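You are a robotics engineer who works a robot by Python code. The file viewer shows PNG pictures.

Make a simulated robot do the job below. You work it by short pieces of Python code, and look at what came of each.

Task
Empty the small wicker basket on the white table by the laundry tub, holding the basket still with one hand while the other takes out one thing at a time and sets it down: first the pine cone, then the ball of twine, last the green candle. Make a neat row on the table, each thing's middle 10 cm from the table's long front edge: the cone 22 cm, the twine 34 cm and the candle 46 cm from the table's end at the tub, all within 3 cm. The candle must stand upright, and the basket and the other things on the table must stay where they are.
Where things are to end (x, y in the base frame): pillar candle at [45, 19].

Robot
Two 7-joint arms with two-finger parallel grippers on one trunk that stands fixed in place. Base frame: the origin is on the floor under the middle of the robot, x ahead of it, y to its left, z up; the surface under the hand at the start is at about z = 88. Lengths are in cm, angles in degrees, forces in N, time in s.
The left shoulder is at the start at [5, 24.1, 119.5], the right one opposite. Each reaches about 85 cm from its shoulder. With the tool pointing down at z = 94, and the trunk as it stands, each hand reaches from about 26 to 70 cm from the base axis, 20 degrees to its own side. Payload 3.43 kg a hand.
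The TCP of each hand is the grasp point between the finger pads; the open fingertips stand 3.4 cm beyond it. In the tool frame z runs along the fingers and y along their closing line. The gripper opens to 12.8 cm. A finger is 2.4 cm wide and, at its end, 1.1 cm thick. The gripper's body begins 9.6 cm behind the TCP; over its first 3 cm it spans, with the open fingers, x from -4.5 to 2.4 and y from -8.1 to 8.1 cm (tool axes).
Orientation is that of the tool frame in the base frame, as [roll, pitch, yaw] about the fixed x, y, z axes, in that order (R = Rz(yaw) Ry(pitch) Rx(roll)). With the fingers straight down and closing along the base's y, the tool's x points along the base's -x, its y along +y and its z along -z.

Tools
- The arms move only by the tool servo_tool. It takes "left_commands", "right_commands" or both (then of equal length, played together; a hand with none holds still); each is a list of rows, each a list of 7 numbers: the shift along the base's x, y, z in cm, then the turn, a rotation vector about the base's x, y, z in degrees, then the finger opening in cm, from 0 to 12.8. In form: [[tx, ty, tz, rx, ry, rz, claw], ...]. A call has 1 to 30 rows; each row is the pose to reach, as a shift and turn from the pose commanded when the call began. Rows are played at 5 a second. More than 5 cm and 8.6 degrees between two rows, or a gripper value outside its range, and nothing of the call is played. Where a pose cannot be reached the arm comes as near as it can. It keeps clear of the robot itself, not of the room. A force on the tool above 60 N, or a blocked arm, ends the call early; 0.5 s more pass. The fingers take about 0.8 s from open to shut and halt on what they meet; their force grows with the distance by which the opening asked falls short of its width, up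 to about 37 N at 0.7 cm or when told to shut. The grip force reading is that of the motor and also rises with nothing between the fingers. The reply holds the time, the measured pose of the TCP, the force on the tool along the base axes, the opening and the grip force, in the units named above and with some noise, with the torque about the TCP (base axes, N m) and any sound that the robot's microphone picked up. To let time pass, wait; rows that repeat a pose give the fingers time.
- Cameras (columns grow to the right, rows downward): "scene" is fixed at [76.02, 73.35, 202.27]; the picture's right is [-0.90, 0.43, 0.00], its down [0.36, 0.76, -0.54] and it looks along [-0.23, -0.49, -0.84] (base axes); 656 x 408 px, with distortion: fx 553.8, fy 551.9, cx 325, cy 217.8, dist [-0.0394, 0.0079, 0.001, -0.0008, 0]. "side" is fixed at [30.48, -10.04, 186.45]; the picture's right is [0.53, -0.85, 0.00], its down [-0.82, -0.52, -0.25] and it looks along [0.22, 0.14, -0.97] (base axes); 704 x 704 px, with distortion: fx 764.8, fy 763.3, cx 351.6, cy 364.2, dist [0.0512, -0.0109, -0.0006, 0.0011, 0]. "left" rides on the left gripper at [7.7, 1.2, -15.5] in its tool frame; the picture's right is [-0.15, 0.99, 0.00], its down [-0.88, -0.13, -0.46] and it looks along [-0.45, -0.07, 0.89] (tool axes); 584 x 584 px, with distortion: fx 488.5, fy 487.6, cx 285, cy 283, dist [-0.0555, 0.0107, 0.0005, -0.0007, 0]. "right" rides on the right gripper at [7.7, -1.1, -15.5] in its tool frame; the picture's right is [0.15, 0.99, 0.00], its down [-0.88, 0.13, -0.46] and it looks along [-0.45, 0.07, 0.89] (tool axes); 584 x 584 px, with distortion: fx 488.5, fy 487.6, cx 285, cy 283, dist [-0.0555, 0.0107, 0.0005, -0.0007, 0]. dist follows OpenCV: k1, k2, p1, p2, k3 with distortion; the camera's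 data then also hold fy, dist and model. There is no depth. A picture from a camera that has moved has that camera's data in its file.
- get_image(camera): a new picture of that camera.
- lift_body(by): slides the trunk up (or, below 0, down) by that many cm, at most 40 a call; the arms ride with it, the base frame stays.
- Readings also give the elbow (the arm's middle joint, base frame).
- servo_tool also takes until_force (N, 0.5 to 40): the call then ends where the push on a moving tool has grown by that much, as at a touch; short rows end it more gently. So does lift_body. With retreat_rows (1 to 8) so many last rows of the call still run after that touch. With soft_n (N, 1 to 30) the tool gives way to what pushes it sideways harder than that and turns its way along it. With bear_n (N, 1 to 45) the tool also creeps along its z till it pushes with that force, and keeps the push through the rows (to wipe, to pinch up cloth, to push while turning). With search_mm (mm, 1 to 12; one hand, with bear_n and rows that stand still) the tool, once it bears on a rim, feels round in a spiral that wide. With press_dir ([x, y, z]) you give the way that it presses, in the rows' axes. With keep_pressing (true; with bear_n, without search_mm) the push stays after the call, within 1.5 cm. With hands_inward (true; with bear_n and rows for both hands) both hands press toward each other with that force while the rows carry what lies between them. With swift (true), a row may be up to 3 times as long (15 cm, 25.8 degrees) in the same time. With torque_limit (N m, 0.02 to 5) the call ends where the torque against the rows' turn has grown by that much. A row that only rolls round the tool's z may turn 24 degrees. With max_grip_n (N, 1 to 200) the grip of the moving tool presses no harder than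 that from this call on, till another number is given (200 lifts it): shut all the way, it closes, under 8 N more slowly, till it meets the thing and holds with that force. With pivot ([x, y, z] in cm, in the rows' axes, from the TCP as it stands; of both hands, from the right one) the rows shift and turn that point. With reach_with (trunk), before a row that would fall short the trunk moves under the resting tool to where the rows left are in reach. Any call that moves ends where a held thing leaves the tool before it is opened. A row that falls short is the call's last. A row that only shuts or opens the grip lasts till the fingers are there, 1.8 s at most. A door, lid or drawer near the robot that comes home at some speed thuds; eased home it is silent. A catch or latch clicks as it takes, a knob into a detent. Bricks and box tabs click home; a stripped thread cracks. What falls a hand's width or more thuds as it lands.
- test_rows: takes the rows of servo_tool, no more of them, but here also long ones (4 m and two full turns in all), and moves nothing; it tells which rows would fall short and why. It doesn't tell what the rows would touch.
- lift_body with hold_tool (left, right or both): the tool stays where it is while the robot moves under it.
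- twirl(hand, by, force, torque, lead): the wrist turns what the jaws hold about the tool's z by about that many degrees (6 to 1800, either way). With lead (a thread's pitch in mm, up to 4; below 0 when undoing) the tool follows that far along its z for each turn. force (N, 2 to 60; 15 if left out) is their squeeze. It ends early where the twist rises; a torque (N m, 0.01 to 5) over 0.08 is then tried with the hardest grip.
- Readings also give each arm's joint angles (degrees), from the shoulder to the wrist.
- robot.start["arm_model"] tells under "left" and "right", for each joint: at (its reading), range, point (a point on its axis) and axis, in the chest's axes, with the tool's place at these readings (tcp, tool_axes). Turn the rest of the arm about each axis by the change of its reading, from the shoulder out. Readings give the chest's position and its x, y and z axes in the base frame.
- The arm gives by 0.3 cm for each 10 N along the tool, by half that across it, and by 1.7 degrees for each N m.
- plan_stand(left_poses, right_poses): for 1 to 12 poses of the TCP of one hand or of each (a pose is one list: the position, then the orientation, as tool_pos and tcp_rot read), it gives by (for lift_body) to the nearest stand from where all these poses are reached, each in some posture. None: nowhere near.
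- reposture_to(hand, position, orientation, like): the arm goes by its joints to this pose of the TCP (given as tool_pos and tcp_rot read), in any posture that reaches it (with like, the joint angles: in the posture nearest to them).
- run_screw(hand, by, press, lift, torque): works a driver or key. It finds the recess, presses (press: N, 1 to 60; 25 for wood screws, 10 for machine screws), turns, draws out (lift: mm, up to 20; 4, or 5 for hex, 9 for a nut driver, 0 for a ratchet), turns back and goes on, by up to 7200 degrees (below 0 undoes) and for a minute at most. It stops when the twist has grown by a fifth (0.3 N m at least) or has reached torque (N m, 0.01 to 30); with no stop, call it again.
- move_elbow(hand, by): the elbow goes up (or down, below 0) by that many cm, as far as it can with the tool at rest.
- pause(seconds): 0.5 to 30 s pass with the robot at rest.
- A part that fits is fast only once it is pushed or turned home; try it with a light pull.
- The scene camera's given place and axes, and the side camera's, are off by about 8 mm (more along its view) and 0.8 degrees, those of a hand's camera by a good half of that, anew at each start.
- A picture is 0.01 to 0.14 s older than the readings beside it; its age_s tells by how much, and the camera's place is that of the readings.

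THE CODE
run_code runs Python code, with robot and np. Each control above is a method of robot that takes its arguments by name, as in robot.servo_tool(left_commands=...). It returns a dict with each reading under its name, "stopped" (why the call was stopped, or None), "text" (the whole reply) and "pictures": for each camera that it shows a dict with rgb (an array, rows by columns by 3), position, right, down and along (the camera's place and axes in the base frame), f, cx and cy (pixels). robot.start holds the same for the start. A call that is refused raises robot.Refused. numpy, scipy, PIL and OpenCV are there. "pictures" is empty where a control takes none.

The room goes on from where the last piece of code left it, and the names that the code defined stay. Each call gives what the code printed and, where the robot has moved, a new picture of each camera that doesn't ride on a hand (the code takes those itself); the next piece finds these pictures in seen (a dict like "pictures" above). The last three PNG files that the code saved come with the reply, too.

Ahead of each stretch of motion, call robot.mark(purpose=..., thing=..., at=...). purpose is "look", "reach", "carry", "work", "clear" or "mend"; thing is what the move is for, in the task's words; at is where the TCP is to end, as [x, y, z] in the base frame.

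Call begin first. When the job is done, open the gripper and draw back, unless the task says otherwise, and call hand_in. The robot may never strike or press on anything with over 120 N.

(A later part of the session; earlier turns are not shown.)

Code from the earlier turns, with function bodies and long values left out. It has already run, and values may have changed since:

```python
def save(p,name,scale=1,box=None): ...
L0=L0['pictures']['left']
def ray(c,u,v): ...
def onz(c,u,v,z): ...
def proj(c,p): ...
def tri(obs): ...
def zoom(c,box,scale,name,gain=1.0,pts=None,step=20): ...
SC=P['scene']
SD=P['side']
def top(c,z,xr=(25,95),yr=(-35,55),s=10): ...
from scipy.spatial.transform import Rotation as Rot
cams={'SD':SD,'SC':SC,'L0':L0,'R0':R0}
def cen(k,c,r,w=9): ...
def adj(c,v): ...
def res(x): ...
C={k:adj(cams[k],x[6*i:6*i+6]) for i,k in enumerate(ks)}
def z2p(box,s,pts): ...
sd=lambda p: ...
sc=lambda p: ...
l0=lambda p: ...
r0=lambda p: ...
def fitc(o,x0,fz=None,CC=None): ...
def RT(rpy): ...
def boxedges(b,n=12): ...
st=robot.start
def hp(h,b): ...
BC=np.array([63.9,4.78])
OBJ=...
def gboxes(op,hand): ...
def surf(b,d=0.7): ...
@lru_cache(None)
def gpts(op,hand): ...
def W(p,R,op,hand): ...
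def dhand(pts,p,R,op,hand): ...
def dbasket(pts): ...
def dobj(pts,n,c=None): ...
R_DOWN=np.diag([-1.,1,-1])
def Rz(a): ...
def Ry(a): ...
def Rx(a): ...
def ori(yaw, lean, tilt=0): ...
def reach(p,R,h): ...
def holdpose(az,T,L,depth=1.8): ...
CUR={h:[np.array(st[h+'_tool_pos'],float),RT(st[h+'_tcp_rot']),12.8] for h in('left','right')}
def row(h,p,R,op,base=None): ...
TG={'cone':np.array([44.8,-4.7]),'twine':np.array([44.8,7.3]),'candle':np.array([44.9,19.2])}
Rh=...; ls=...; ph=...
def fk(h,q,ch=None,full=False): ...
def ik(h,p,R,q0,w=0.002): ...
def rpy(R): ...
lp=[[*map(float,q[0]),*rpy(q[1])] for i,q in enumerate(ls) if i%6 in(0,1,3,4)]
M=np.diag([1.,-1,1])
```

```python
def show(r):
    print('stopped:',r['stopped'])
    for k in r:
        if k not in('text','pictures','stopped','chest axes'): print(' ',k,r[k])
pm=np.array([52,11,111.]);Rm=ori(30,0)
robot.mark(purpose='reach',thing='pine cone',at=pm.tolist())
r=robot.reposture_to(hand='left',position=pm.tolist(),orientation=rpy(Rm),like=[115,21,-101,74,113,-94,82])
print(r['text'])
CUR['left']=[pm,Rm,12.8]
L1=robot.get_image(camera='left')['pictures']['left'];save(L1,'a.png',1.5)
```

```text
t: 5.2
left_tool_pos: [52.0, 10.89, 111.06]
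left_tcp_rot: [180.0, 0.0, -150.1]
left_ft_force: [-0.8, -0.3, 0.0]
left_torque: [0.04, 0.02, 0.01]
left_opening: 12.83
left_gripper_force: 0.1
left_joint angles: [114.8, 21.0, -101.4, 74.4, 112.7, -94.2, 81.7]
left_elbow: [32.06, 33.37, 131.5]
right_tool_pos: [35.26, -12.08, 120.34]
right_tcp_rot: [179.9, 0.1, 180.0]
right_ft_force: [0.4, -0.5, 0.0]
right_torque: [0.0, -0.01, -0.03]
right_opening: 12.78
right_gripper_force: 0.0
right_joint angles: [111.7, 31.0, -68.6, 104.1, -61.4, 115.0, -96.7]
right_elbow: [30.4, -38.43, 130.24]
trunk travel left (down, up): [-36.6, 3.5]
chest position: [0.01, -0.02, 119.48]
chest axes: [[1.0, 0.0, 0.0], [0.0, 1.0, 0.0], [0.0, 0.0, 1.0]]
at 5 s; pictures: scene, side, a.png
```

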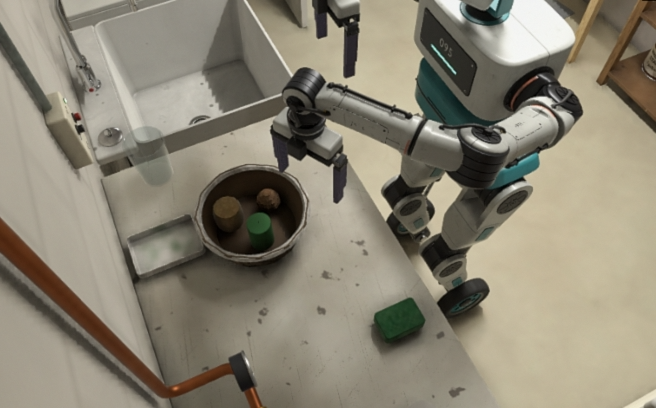

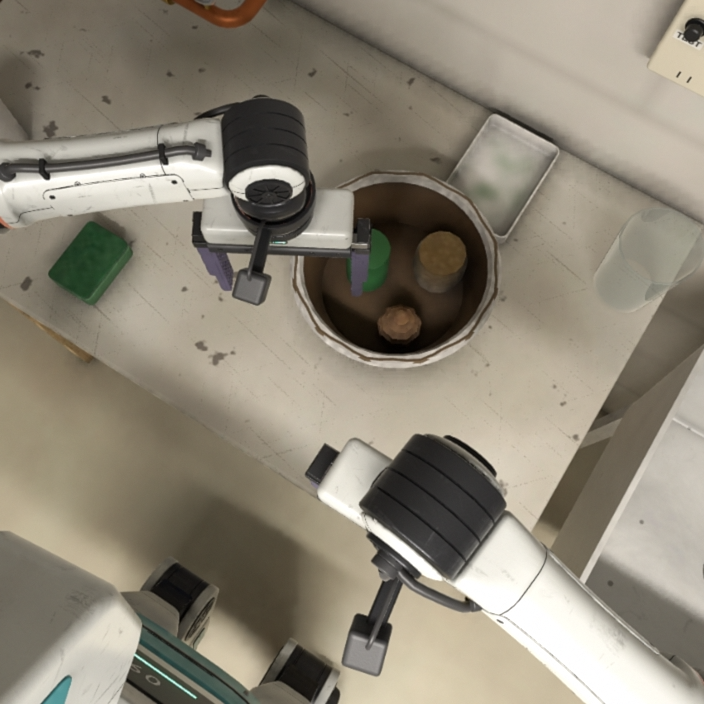

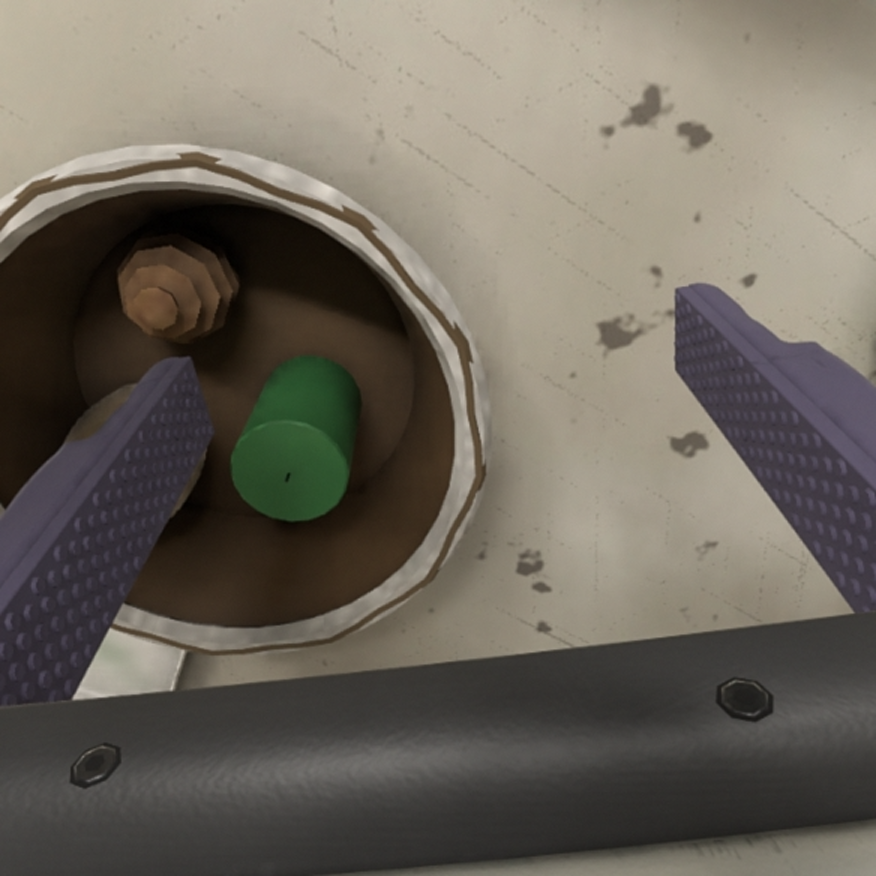

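```python
def camM(c): return np.stack([c['right'],c['down'],c['along']],1)
CORR={}
for h,k in(('left','L0'),('right','R0')):
    A=camM(cams[k]);CORR[h]=(A.T@(C[k]['position']-cams[k]['position']),A.T@camM(C[k]))
def fix(c,h):
    A=camM(c);d=dict(c);d['position']=c['position']+A@CORR[h][0];B=A@CORR[h][1]
    d['right'],d['down'],d['along']=B.T;return d
def circ(c,r,z,n=60):
    a=np.linspace(0,2*np.pi,n,endpoint=False);return np.stack([c[0]+r*np.cos(a),c[1]+r*np.sin(a),np.full(n,z)],1)
def model(): return np.vstack([circ(BC,11.44,96.2,120),circ(BC,13.2,96.1,120),circ(BC,9.5,88.65),circ(OBJ['candle'][0],2.76,96.65),circ(OBJ['candle'][0],2.76,88.75),circ(OBJ['twine'][0],3,95.35),circ(OBJ['cone'][0],1,94.8,20),circ(OBJ['cone'][0],2.85,91.3,40)])
C['L1']=fix(L1,'left');zoom(L1,(0,70,360,450),3,'a.png',1.5,pts=proj(C['L1'],model()))
ph,Rh=holdpose(-90,35,8)
print(robot.test_rows(left_commands=[row('left',*q) for q in ls],right_commands=[row('right',ph,Rh,1.2)]*len(ls))['text'])
from scipy.spatial.transform import Slerp
from scipy.interpolate import PchipInterpolator
def path(h,wps,v=3.5,wv=7.0,n=None,ease=True):
    # wps: list of (p,R,opening); smooth path through them from the commanded pose
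    P_=[CUR[h]]+[list(w) for w in wps]
    ds=[max(np.linalg.norm(np.array(b[0])-a[0])/v,np.degrees(Rot.from_matrix(b[1]@a[1].T).magnitude())/wv,1e-3) for a,b in zip(P_,P_[1:])]
    s=np.r_[0,np.cumsum(ds)];N=n or int(np.ceil(s[-1]*1.2))+1
    t=np.arange(1,N+1)/N
    if ease:
        a=min(.5,1.8/N);t=np.where(t<a,t*t/(2*a),np.where(t>1-a,1-a-(1-t)**2/(2*a),t-a/2))/(1-a)
    u=np.clip(t*s[-1],0,s[-1]);pp=PchipInterpolator(s,np.array([q[0] for q in P_],float))(u)
    RR=Slerp(s,Rot.from_matrix([q[1] for q in P_]))(u).as_matrix();oo=np.interp(u,s,[q[2] for q in P_])
    return list(zip(pp,RR,oo))
def play(left=None,right=None,**kw):
    a={}
    if left: a['left_commands']=[row('left',*q) for q in left]
    if right: a['right_commands']=[row('right',*q) for q in right]
    r=robot.servo_tool(**a,**kw)
    for h,s in(('left',left),('right',right)):
        if s: CUR[h]=list(s[-1]) if not r['stopped'] else [np.array(r[h+'_tool_pos'],float),RT(r[h+'_tcp_rot']),s[-1][2]]
    print(r['text']);return r
pre=ph-6*Rh[:,2]
pr_=path('right',[(pre+[-11,-2.5,8],Slerp([0,1],Rot.from_matrix([CUR['right'][1],Rh]))(.75).as_matrix(),6),(pre,Rh,4.4)],v=3.2)
for q in pr_:
    w=W(*q,'right');print(q[0].round(1),round(dhand(w,*CUR['left'],'left'),1),round(dbasket(w),1),w[:,0].max().round(1))
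```

```text
every row is in reach
[ 35.9 -12.3 120. ] 11.4 25.2 40.4
[ 37.9 -12.8 119. ] 11.7 23.8 42.3
[ 40.3 -13.3 117.8] 12.5 22.0 44.5
[ 42.7 -13.6 116.5] 13.8 20.3 46.8
[ 45.  -13.9 115.1] 13.9 18.5 49.0
[ 47.3 -14.  113.8] 13.1 16.9 51.1
[ 49.6 -14.1 112.4] 12.7 15.2 53.3
[ 51.9 -14.1 110.9] 12.8 13.5 55.4
[ 54.1 -14.  109.5] 12.8 11.7 57.5
[ 56.3 -13.7 108. ] 12.6 9.9 59.6
[ 58.4 -13.2 106.4] 12.7 8.0 61.7
[ 60.5 -12.5 104.8] 13.2 6.1 63.7
[ 62.3 -11.9 103.4] 13.9 4.4 65.4
[ 62.8 -11.6 103. ] 14.2 3.9 66.0
at 5 s; pictures: scene, side, a.png
```

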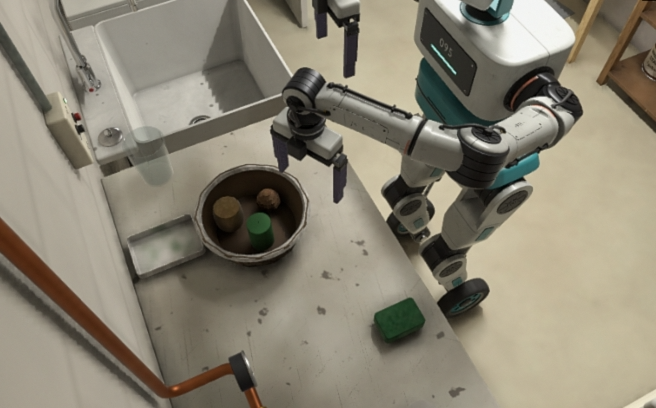

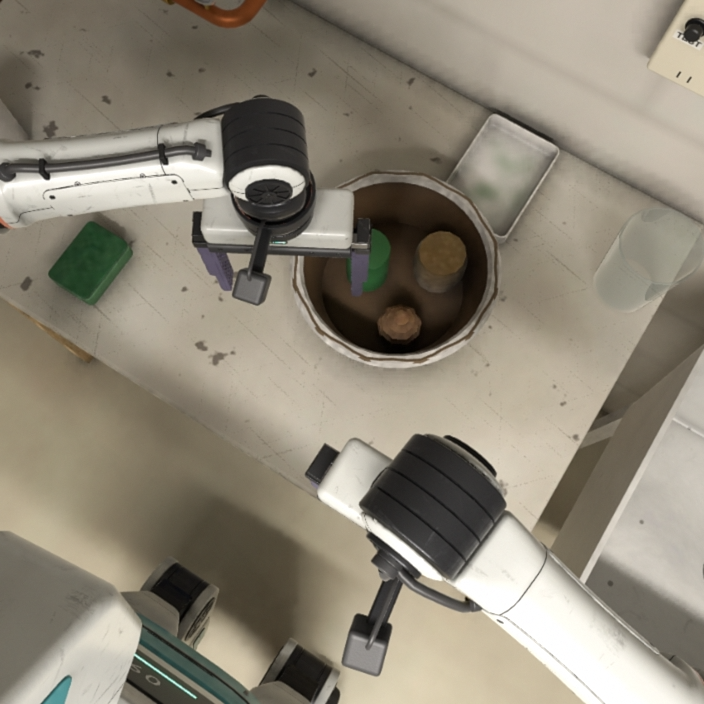

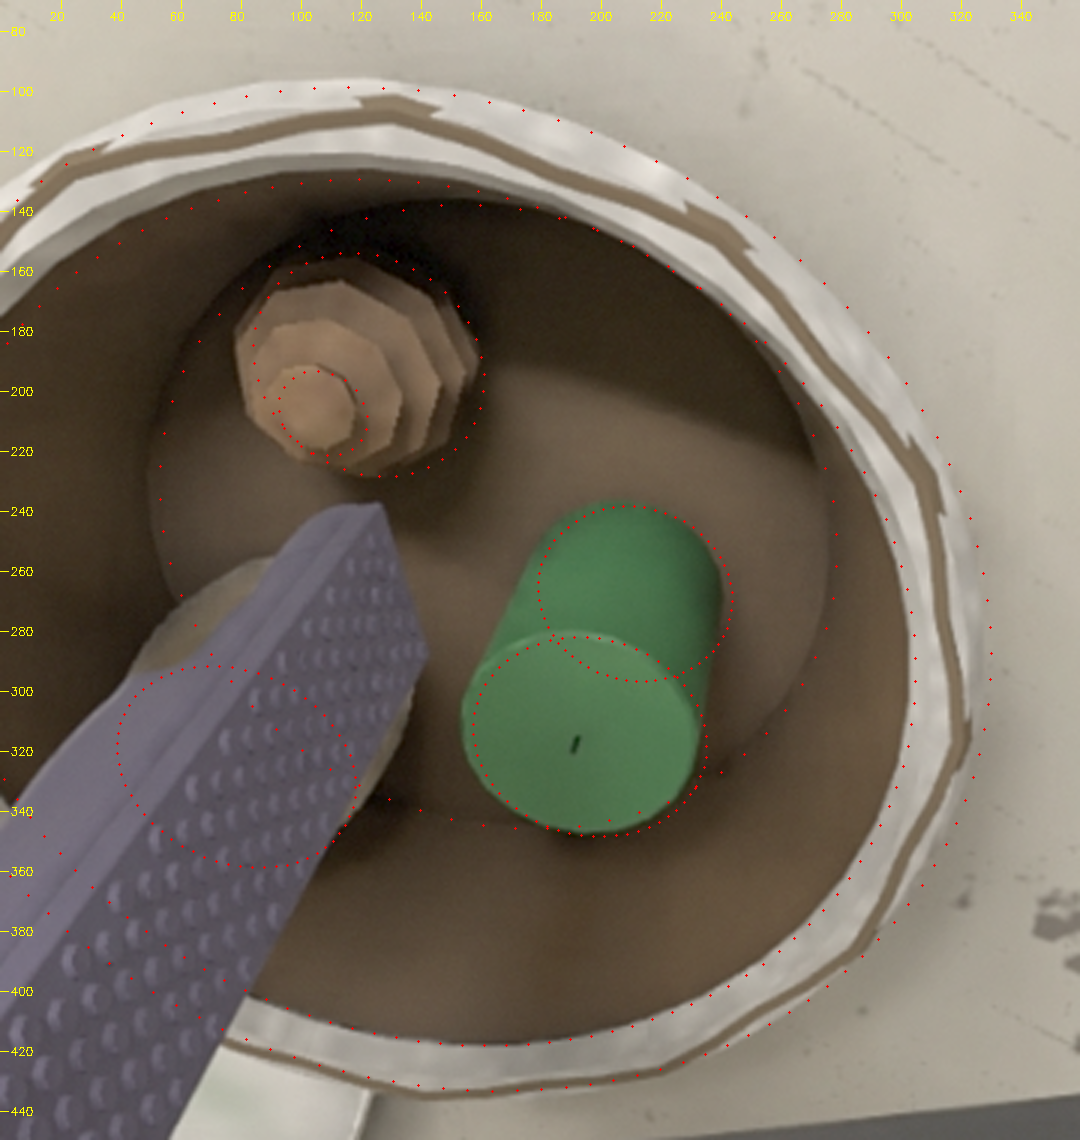

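```python
robot.mark(purpose='reach',thing='wicker basket',at=ph.round(1).tolist())
r=play(right=pr_)
R1=robot.get_image(camera='right')['pictures']['right'];C['R1']=fix(R1,'right');rR1=r
def tips(r,h):
    o=r[h+'_opening']/2
    return np.array(r[h+'_tool_pos'])+np.array([[x,s*o,3.4] for s in(-1,1) for x in np.linspace(-1.2,1.2,9)])@RT(r[h+'_tcp_rot']).T
zoom(R1,(0,60,584,480),2,'a.png',1.3,pts=proj(C['R1'],np.vstack([model(),tips(r,'right')])))
```

```text
t: 8.3
left_tool_pos: [52.01, 10.9, 111.07]
left_tcp_rot: [-179.9, 0.1, -150.0]
left_ft_force: [-0.6, -0.3, 0.1]
left_torque: [0.02, -0.01, -0.01]
left_opening: 12.83
left_gripper_force: 0.0
left_joint angles: [115.0, 21.0, -101.2, 74.2, 112.8, -94.4, 81.7]
left_elbow: [32.14, 33.35, 131.53]
right_tool_pos: [62.84, -11.47, 103.13]
right_tcp_rot: [144.7, 6.4, 175.4]
right_ft_force: [-0.6, 0.7, 0.5]
right_torque: [-0.02, 0.01, -0.01]
right_opening: 4.37
right_gripper_force: 0.0
right_joint angles: [86.7, 30.1, -76.9, 60.8, -72.0, 73.9, -149.4]
right_elbow: [32.87, -38.18, 117.97]
right joints allow a turn about the tool's z of: [350.0, -20.0]
trunk travel left (down, up): [-36.6, 3.5]
chest position: [-0.08, -0.01, 119.34]
chest axes: [[1.0, 0.0, 0.0001], [0.0, 1.0, 0.0001], [-0.0001, -0.0001, 1.0]]
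at 8 s; pictures: scene, side, a.png
```

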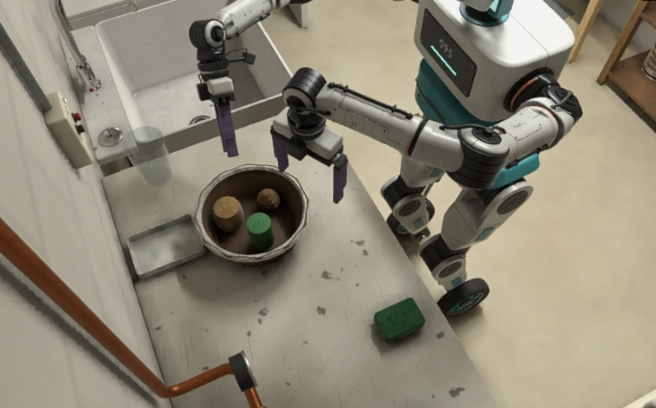

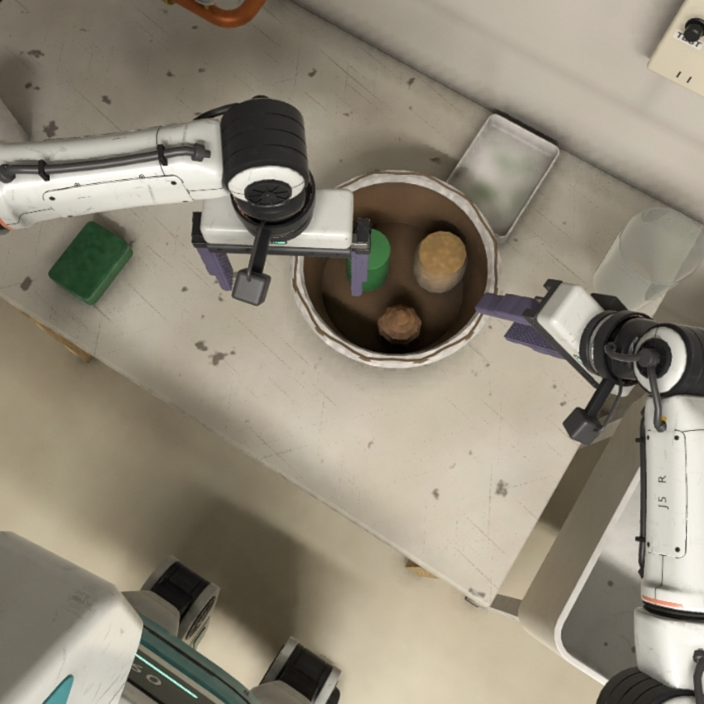

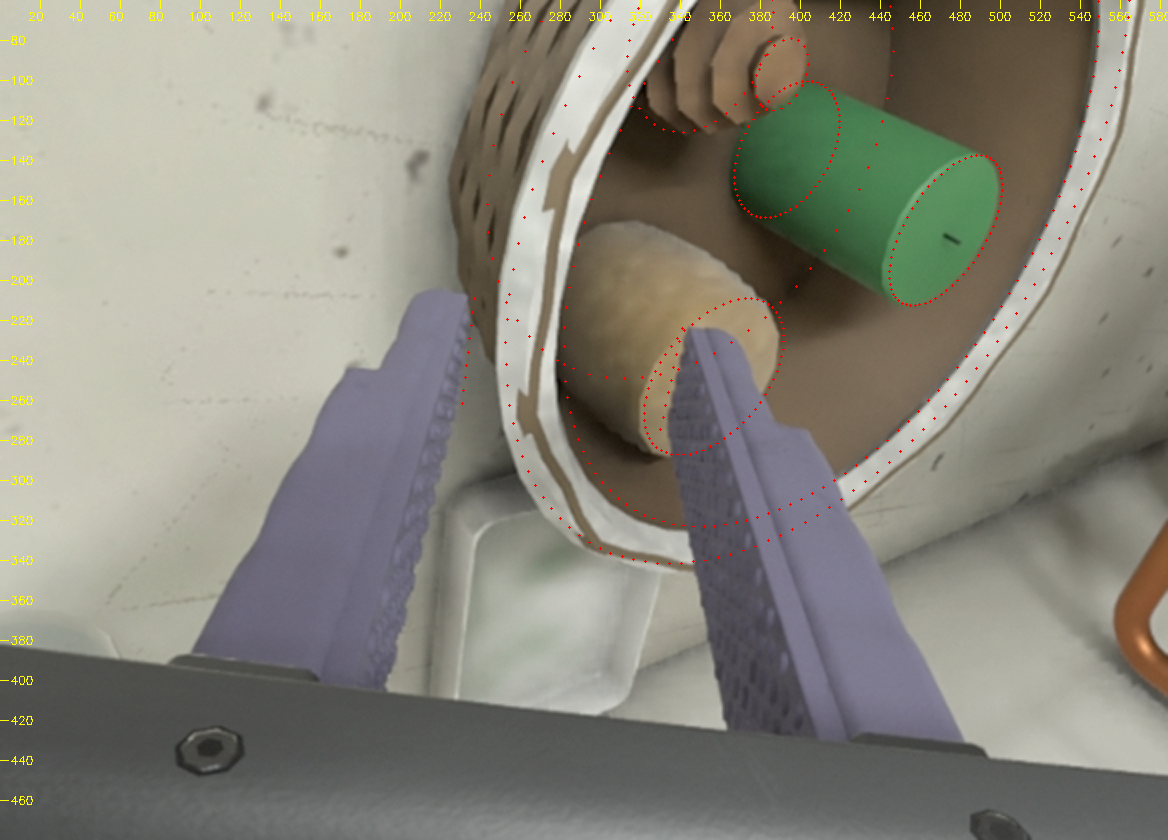

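```python
ph,Rh=holdpose(-90,35,8,2.0);ph=ph-0.5*Rh[:,1]+[0.15,0,0]
print(ph,Rh[:,1])
r=play(right=path('right',[(ph,Rh,4.4)],v=1.8))
if not r['stopped'] and np.linalg.norm(r['right_ft_force'])<4:
    r=play(right=[(ph,Rh,0)]*2,max_grip_n=6)
R2=robot.get_image(camera='right')['pictures']['right'];C['R2']=fix(R2,'right')
zoom(R2,(0,20,584,440),2,'a.png',1.3,pts=proj(C['R2'],np.vstack([model(),tips(r,'right')])))
```

```text
[63.85515766 -8.52476822 97.64886394] [0.         0.81915204 0.57357644]
t: 10.0
left_tool_pos: [52.01, 10.9, 111.07]
left_tcp_rot: [-179.9, 0.1, -150.0]
left_ft_force: [-0.1, -0.2, -1.4]
left_torque: [0.03, 0.0, 0.0]
left_opening: 12.83
left_gripper_force: 0.1
left_joint angles: [115.0, 21.0, -101.2, 74.2, 112.8, -94.4, 81.7]
left_elbow: [32.14, 33.35, 131.53]
right_tool_pos: [63.9, -8.54, 97.65]
right_tcp_rot: [144.8, 6.4, 175.3]
right_ft_force: [0.7, -0.1, 0.3]
right_torque: [-0.01, 0.02, 0.01]
right_opening: 4.37
right_gripper_force: 0.1
right_joint angles: [82.0, 24.9, -78.1, 56.4, -74.1, 68.6, -151.3]
right_elbow: [33.67, -35.16, 115.65]
right joints allow a turn about the tool's z of: [350.0, -20.0]
trunk travel left (down, up): [-36.6, 3.5]
chest position: [-0.07, 0.0, 119.34]
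chest axes: [[1.0, 0.0, 0.0001], [0.0, 1.0, 0.0], [-0.0001, 0.0, 1.0]]
t: 12.8
left_tool_pos: [52.03, 10.9, 111.06]
left_tcp_rot: [-179.9, 0.0, -150.0]
left_ft_force: [-0.4, -0.2, -0.6]
left_mean force: [0.03, -0.04, -0.05]
left_torque: [0.01, -0.02, -0.01]
left_opening: 12.83
left_gripper_force: 0.2
left_joint angles: [115.0, 21.0, -101.2, 74.2, 112.8, -94.4, 81.7]
left_elbow: [32.14, 33.35, 131.53]
right_tool_pos: [63.85, -8.57, 97.68]
right_tcp_rot: [144.8, 6.6, 175.4]
right_ft_force: [-0.6, -0.1, 0.4]
right_mean force: [-0.11, -0.42, -0.14]
right_torque: [-0.05, -0.01, 0.06]
right_opening: 1.95
right_gripper_force: 7.2
right_joint angles: [81.9, 25.1, -78.0, 56.7, -74.1, 68.5, -151.5]
right_elbow: [33.85, -35.96, 115.4]
right joints allow a turn about the tool's z of: [350.0, -20.0]
trunk travel left (down, up): [-36.6, 3.5]
chest position: [-0.05, -0.01, 119.34]
chest axes: [[1.0, 0.0, -0.0002], [0.0, 1.0, 0.0001], [0.0002, -0.0001, 1.0]]
at 13 s; pictures: scene, side, a.png
```

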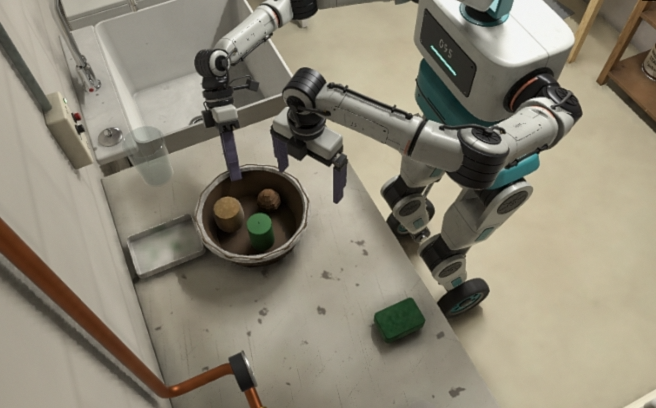

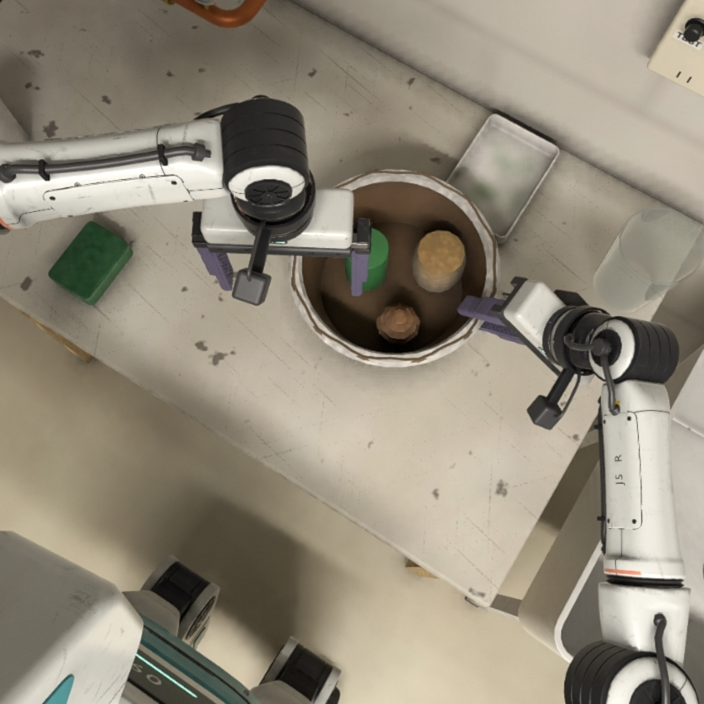

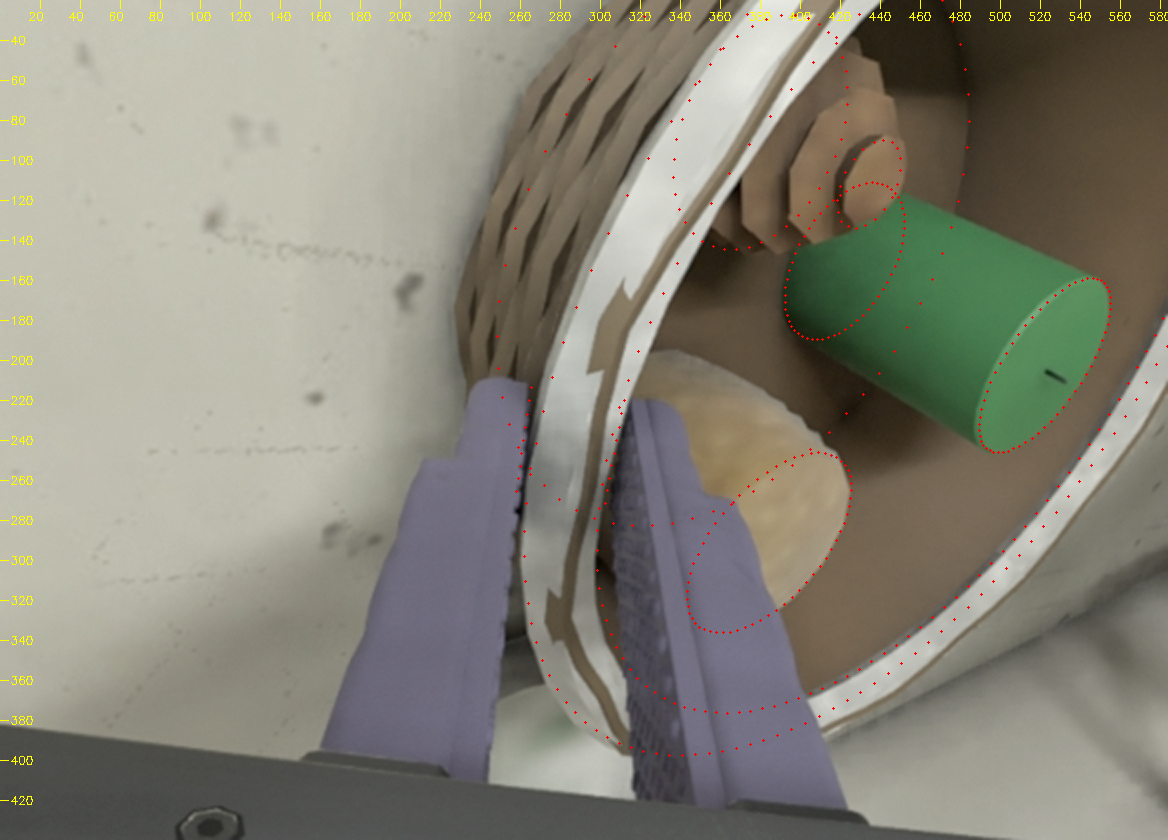

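```python
WR=W(ph,Rh,2.0,'right')
Rc=ori(39,0);pc=np.r_[OBJ['cone'][0],93.4]
pl_=path('left',[(pc+[-1,1.5,11.5],ori(38,0),7.8),(pc+[0,0,8.0],Rc,7.3)],v=2.6)
for q in pl_+[(pc+[0,0,dz],Rc,7.3) for dz in(6,4,2,0)]:
    w=W(*q,'left');print(q[0].round(1),round(dhand(WR,*q,'left'),1),round(dbasket(w),1),[round(float(dobj(w,o)),1) for o in OBJ])
robot.mark(purpose='reach',thing='pine cone',at=pc.round(1).tolist())
r=play(left=pl_)
L2=robot.get_image(camera='left')['pictures']['left'];C['L2']=fix(L2,'left');rL2=r
zoom(L2,(0,40,584,480),2,'a.png',1.5,pts=proj(C['L2'],np.vstack([model(),tips(r,'left')])))
```

```text
[ 52.4  10.4 110.9] 12.7 10.7 [12.6, 15.0, 11.9]
[ 53.6   8.7 110.3] 11.0 10.3 [12.0, 13.7, 11.3]
[ 54.8   6.9 109.4] 9.1 8.9 [11.1, 12.2, 10.5]
[ 55.9   5.3 108.2] 7.5 7.7 [9.9, 10.7, 9.7]
[ 56.9   3.8 106.9] 6.3 6.4 [8.6, 9.2, 8.9]
[ 57.7   2.6 105.4] 5.5 5.3 [7.1, 7.6, 7.5]
[ 58.4   1.6 103.8] 4.6 4.1 [5.5, 6.0, 6.2]
[ 58.9   0.9 102. ] 3.2 3.2 [3.8, 4.6, 5.3]
[ 59.    0.7 101.4] 2.8 2.9 [3.2, 4.1, 5.1]
[59.   0.7 99.4] 2.1 2.4 [1.4, 3.3, 4.9]
[59.   0.7 97.4] 2.1 2.0 [0.8, 3.2, 4.9]
[59.   0.7 95.4] 2.0 1.4 [0.8, 3.2, 4.9]
[59.   0.7 93.4] 1.5 0.9 [0.8, 3.0, 4.8]
t: 15.0
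left_tool_pos: [59.02, 0.61, 101.31]
left_tcp_rot: [179.8, -0.2, -141.1]
left_ft_force: [-1.0, -0.1, 0.7]
left_torque: [-0.01, 0.0, 0.01]
left_opening: 7.3
left_gripper_force: 0.1
left_joint angles: [100.5, -5.8, -104.0, 36.8, 108.4, -89.7, 80.1]
left_elbow: [34.93, 18.99, 124.77]
right_tool_pos: [63.86, -8.59, 97.63]
right_tcp_rot: [144.5, 6.6, 175.5]
right_ft_force: [0.2, -0.6, 0.3]
right_torque: [0.05, -0.03, 0.08]
right_opening: 1.95
right_gripper_force: 7.8
right_joint angles: [81.5, 25.2, -78.0, 56.7, -74.0, 68.2, -151.8]
right_elbow: [33.67, -35.72, 115.61]
left joints allow a turn about the tool's z of: [250.0, -90.0]
trunk travel left (down, up): [-36.6, 3.5]
chest position: [-0.06, 0.07, 119.5]
chest axes: [[1.0, 0.0, -0.0001], [0.0, 1.0, 0.0], [0.0001, 0.0, 1.0]]
at 15 s; pictures: scene, side, a.png
```

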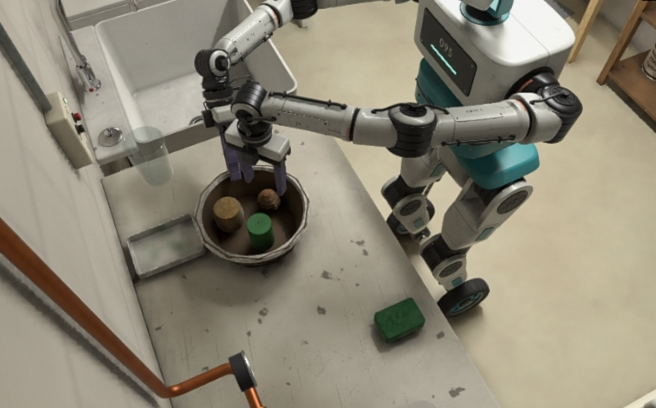

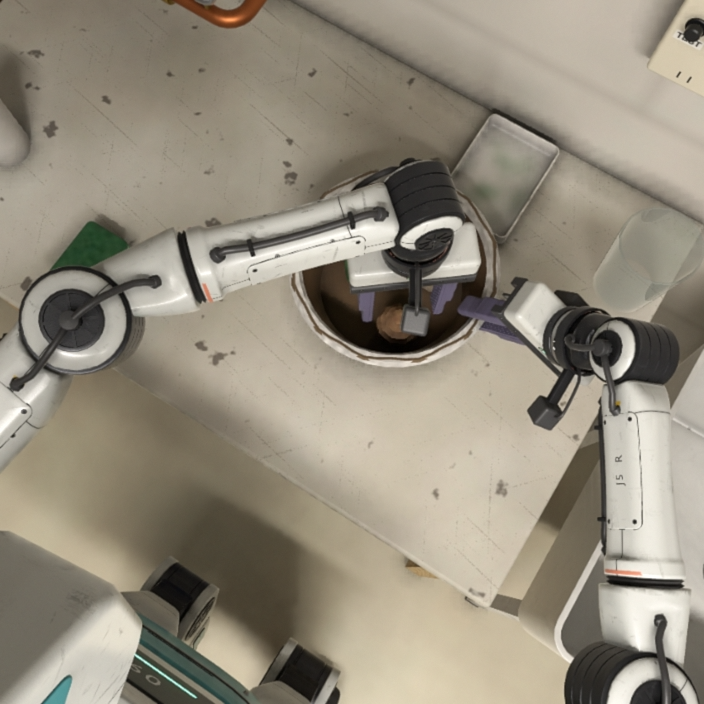

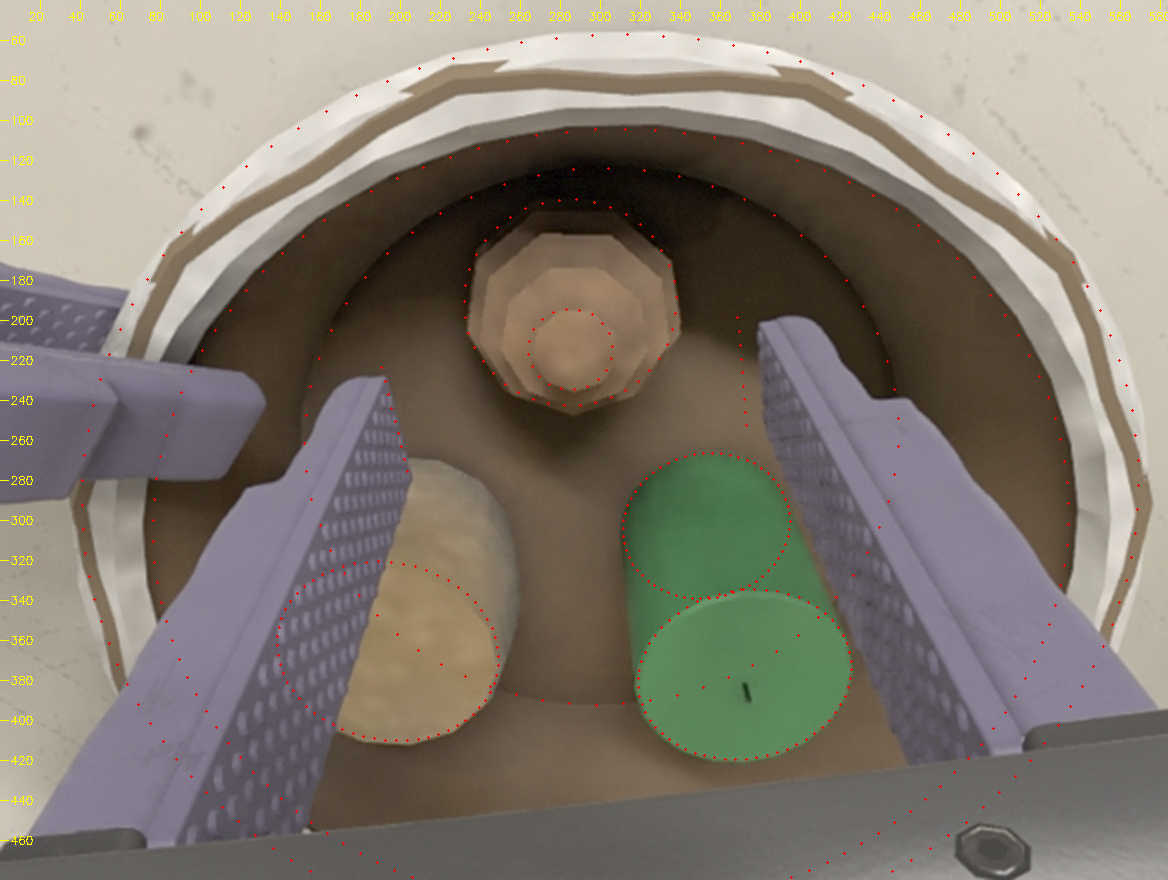

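```python
R3=robot.get_image(camera='right')['pictures']['right'];C['R3']=fix(R3,'right')
zoom(L2,(140,130,440,310),4,'a.png',1.5,pts=proj(C['L2'],tips(r,'left')),step=10)
zoom(R3,(250,0,584,340),3,'b.png',1.3,pts=proj(C['R3'],np.vstack([tips(r,'left'),tips(r,'right')])))
zoom(L0,(90,170,500,320),3,'c.png',1.5,pts=proj(C['L0'],tips(st,'left')))
```

```text
at 15 s; pictures: a.png, b.png, c.png
```

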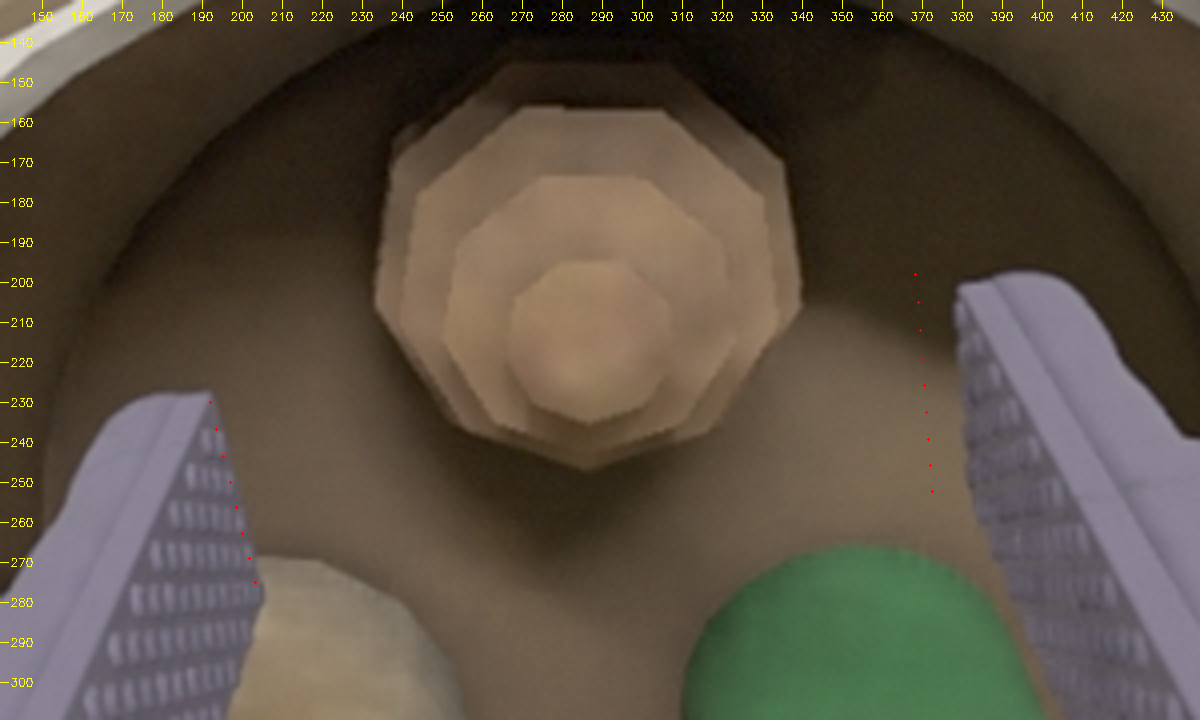

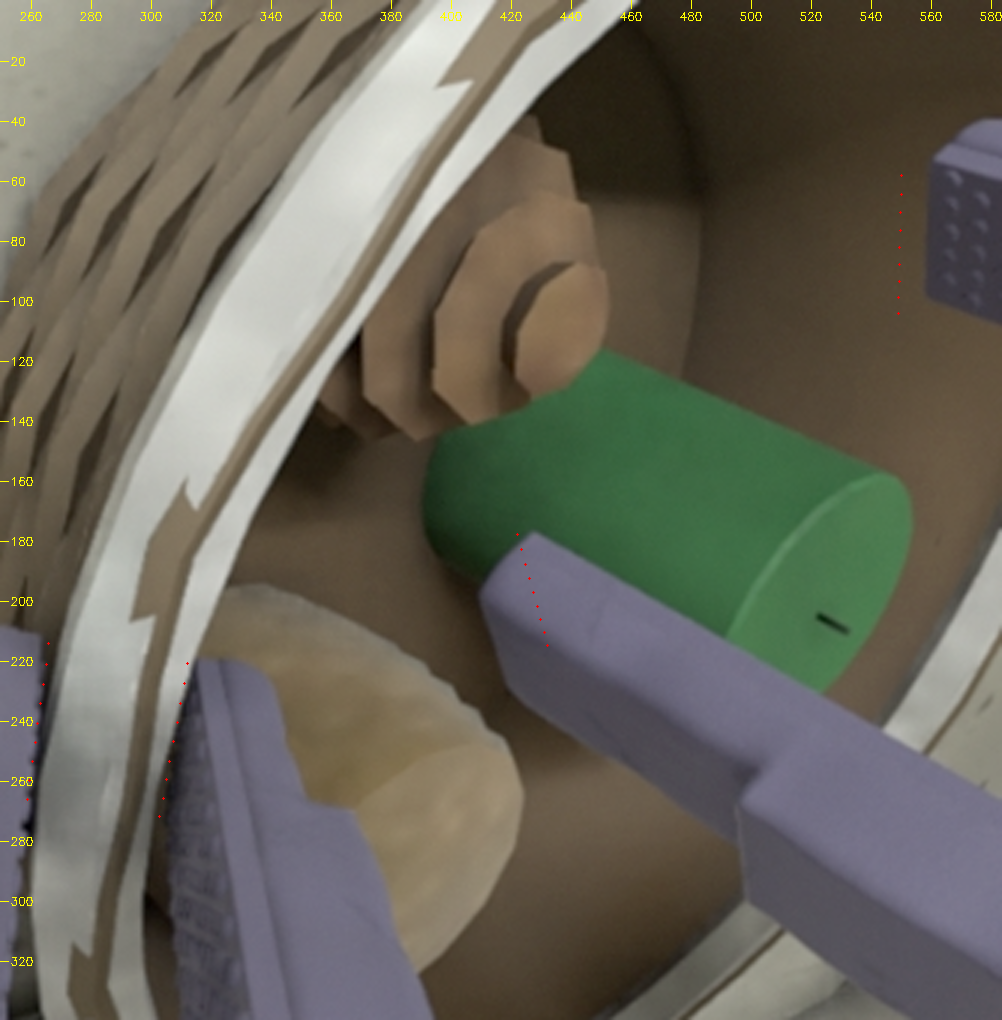

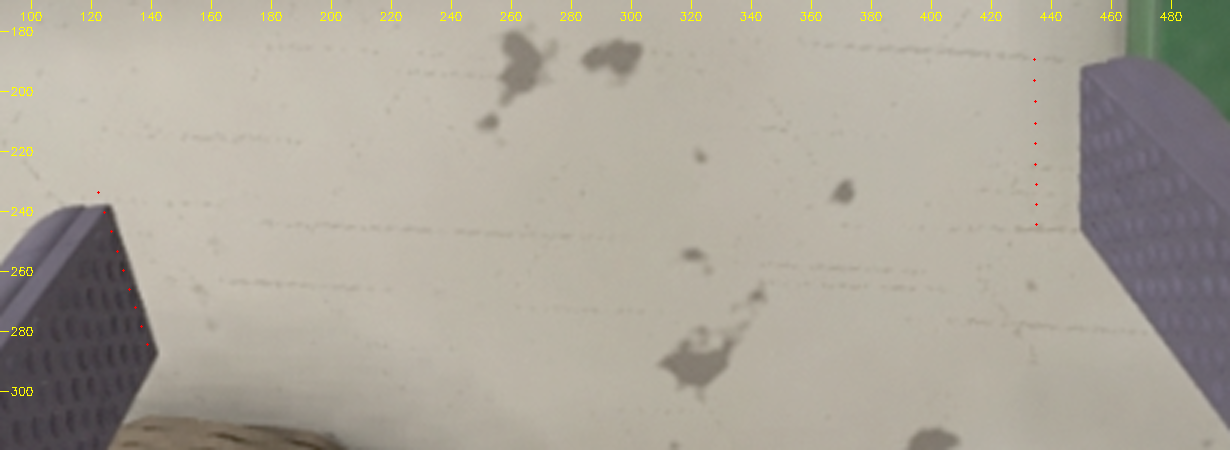

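```python
pc=np.r_[OBJ['cone'][0],93.4]-0.1*Rc[:,1]+[0.05,0.05,0]
r=play(left=path('left',[(pc,Rc,7.3)],v=1.6),until_force=5)
if not r['stopped']:
    r=play(left=[(pc,Rc,0)],max_grip_n=14)
L3=robot.get_image(camera='left')['pictures']['left'];R3=robot.get_image(camera='right')['pictures']['right']
save(np.hstack([L3['rgb'],R3['rgb']]),'a.png')
```

```text
t: 18.8
left_tool_pos: [59.01, 0.63, 93.46]
left_tcp_rot: [179.9, -0.2, -141.1]
left_ft_force: [-0.8, -0.2, -0.3]
left_torque: [0.0, -0.04, 0.02]
left_opening: 7.3
left_gripper_force: 0.0
left_joint angles: [93.0, -6.0, -106.8, 37.1, 105.7, -82.4, 80.4]
left_elbow: [35.63, 18.74, 120.73]
right_tool_pos: [63.86, -8.59, 97.62]
right_tcp_rot: [144.5, 6.6, 175.5]
right_ft_force: [-0.4, -0.2, 0.7]
right_torque: [0.04, -0.04, 0.02]
right_opening: 1.95
right_gripper_force: 7.3
right_joint angles: [81.5, 25.2, -78.0, 56.7, -74.0, 68.2, -151.8]
right_elbow: [33.44, -35.41, 115.64]
left joints allow a turn about the tool's z of: [250.0, -90.0]
trunk travel left (down, up): [-36.6, 3.5]
chest position: [-0.06, 0.06, 119.53]
chest axes: [[1.0, 0.0, -0.0001], [0.0, 1.0, 0.0001], [0.0001, -0.0001, 1.0]]
t: 20.9
left_tool_pos: [59.14, 0.9, 93.63]
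left_tcp_rot: [179.8, -0.2, -141.1]
left_ft_force: [-0.2, 1.0, -0.4]
left_mean force: [0.07, 0.15, 0.03]
left_torque: [0.02, -0.03, 0.02]
left_opening: 5.66
left_gripper_force: 10.5
left_joint angles: [93.1, -6.0, -106.7, 37.0, 105.7, -82.5, 80.3]
left_elbow: [35.63, 18.74, 120.73]
right_tool_pos: [63.86, -8.58, 97.62]
right_tcp_rot: [144.5, 6.6, 175.5]
right_ft_force: [0.4, 0.3, 0.3]
right_mean force: [-0.13, -0.38, -0.05]
right_torque: [0.01, -0.06, 0.02]
right_opening: 1.95
right_gripper_force: 7.8
right_joint angles: [81.5, 25.2, -78.0, 56.7, -74.0, 68.2, -151.8]
right_elbow: [33.44, -35.41, 115.64]
left joints allow a turn about the tool's z of: [250.0, -90.0]
trunk travel left (down, up): [-36.6, 3.5]
chest position: [-0.06, 0.06, 119.53]
chest axes: [[1.0, 0.0, -0.0001], [0.0, 1.0, 0.0001], [0.0001, -0.0001, 1.0]]
at 21 s; pictures: scene, side, a.png
```

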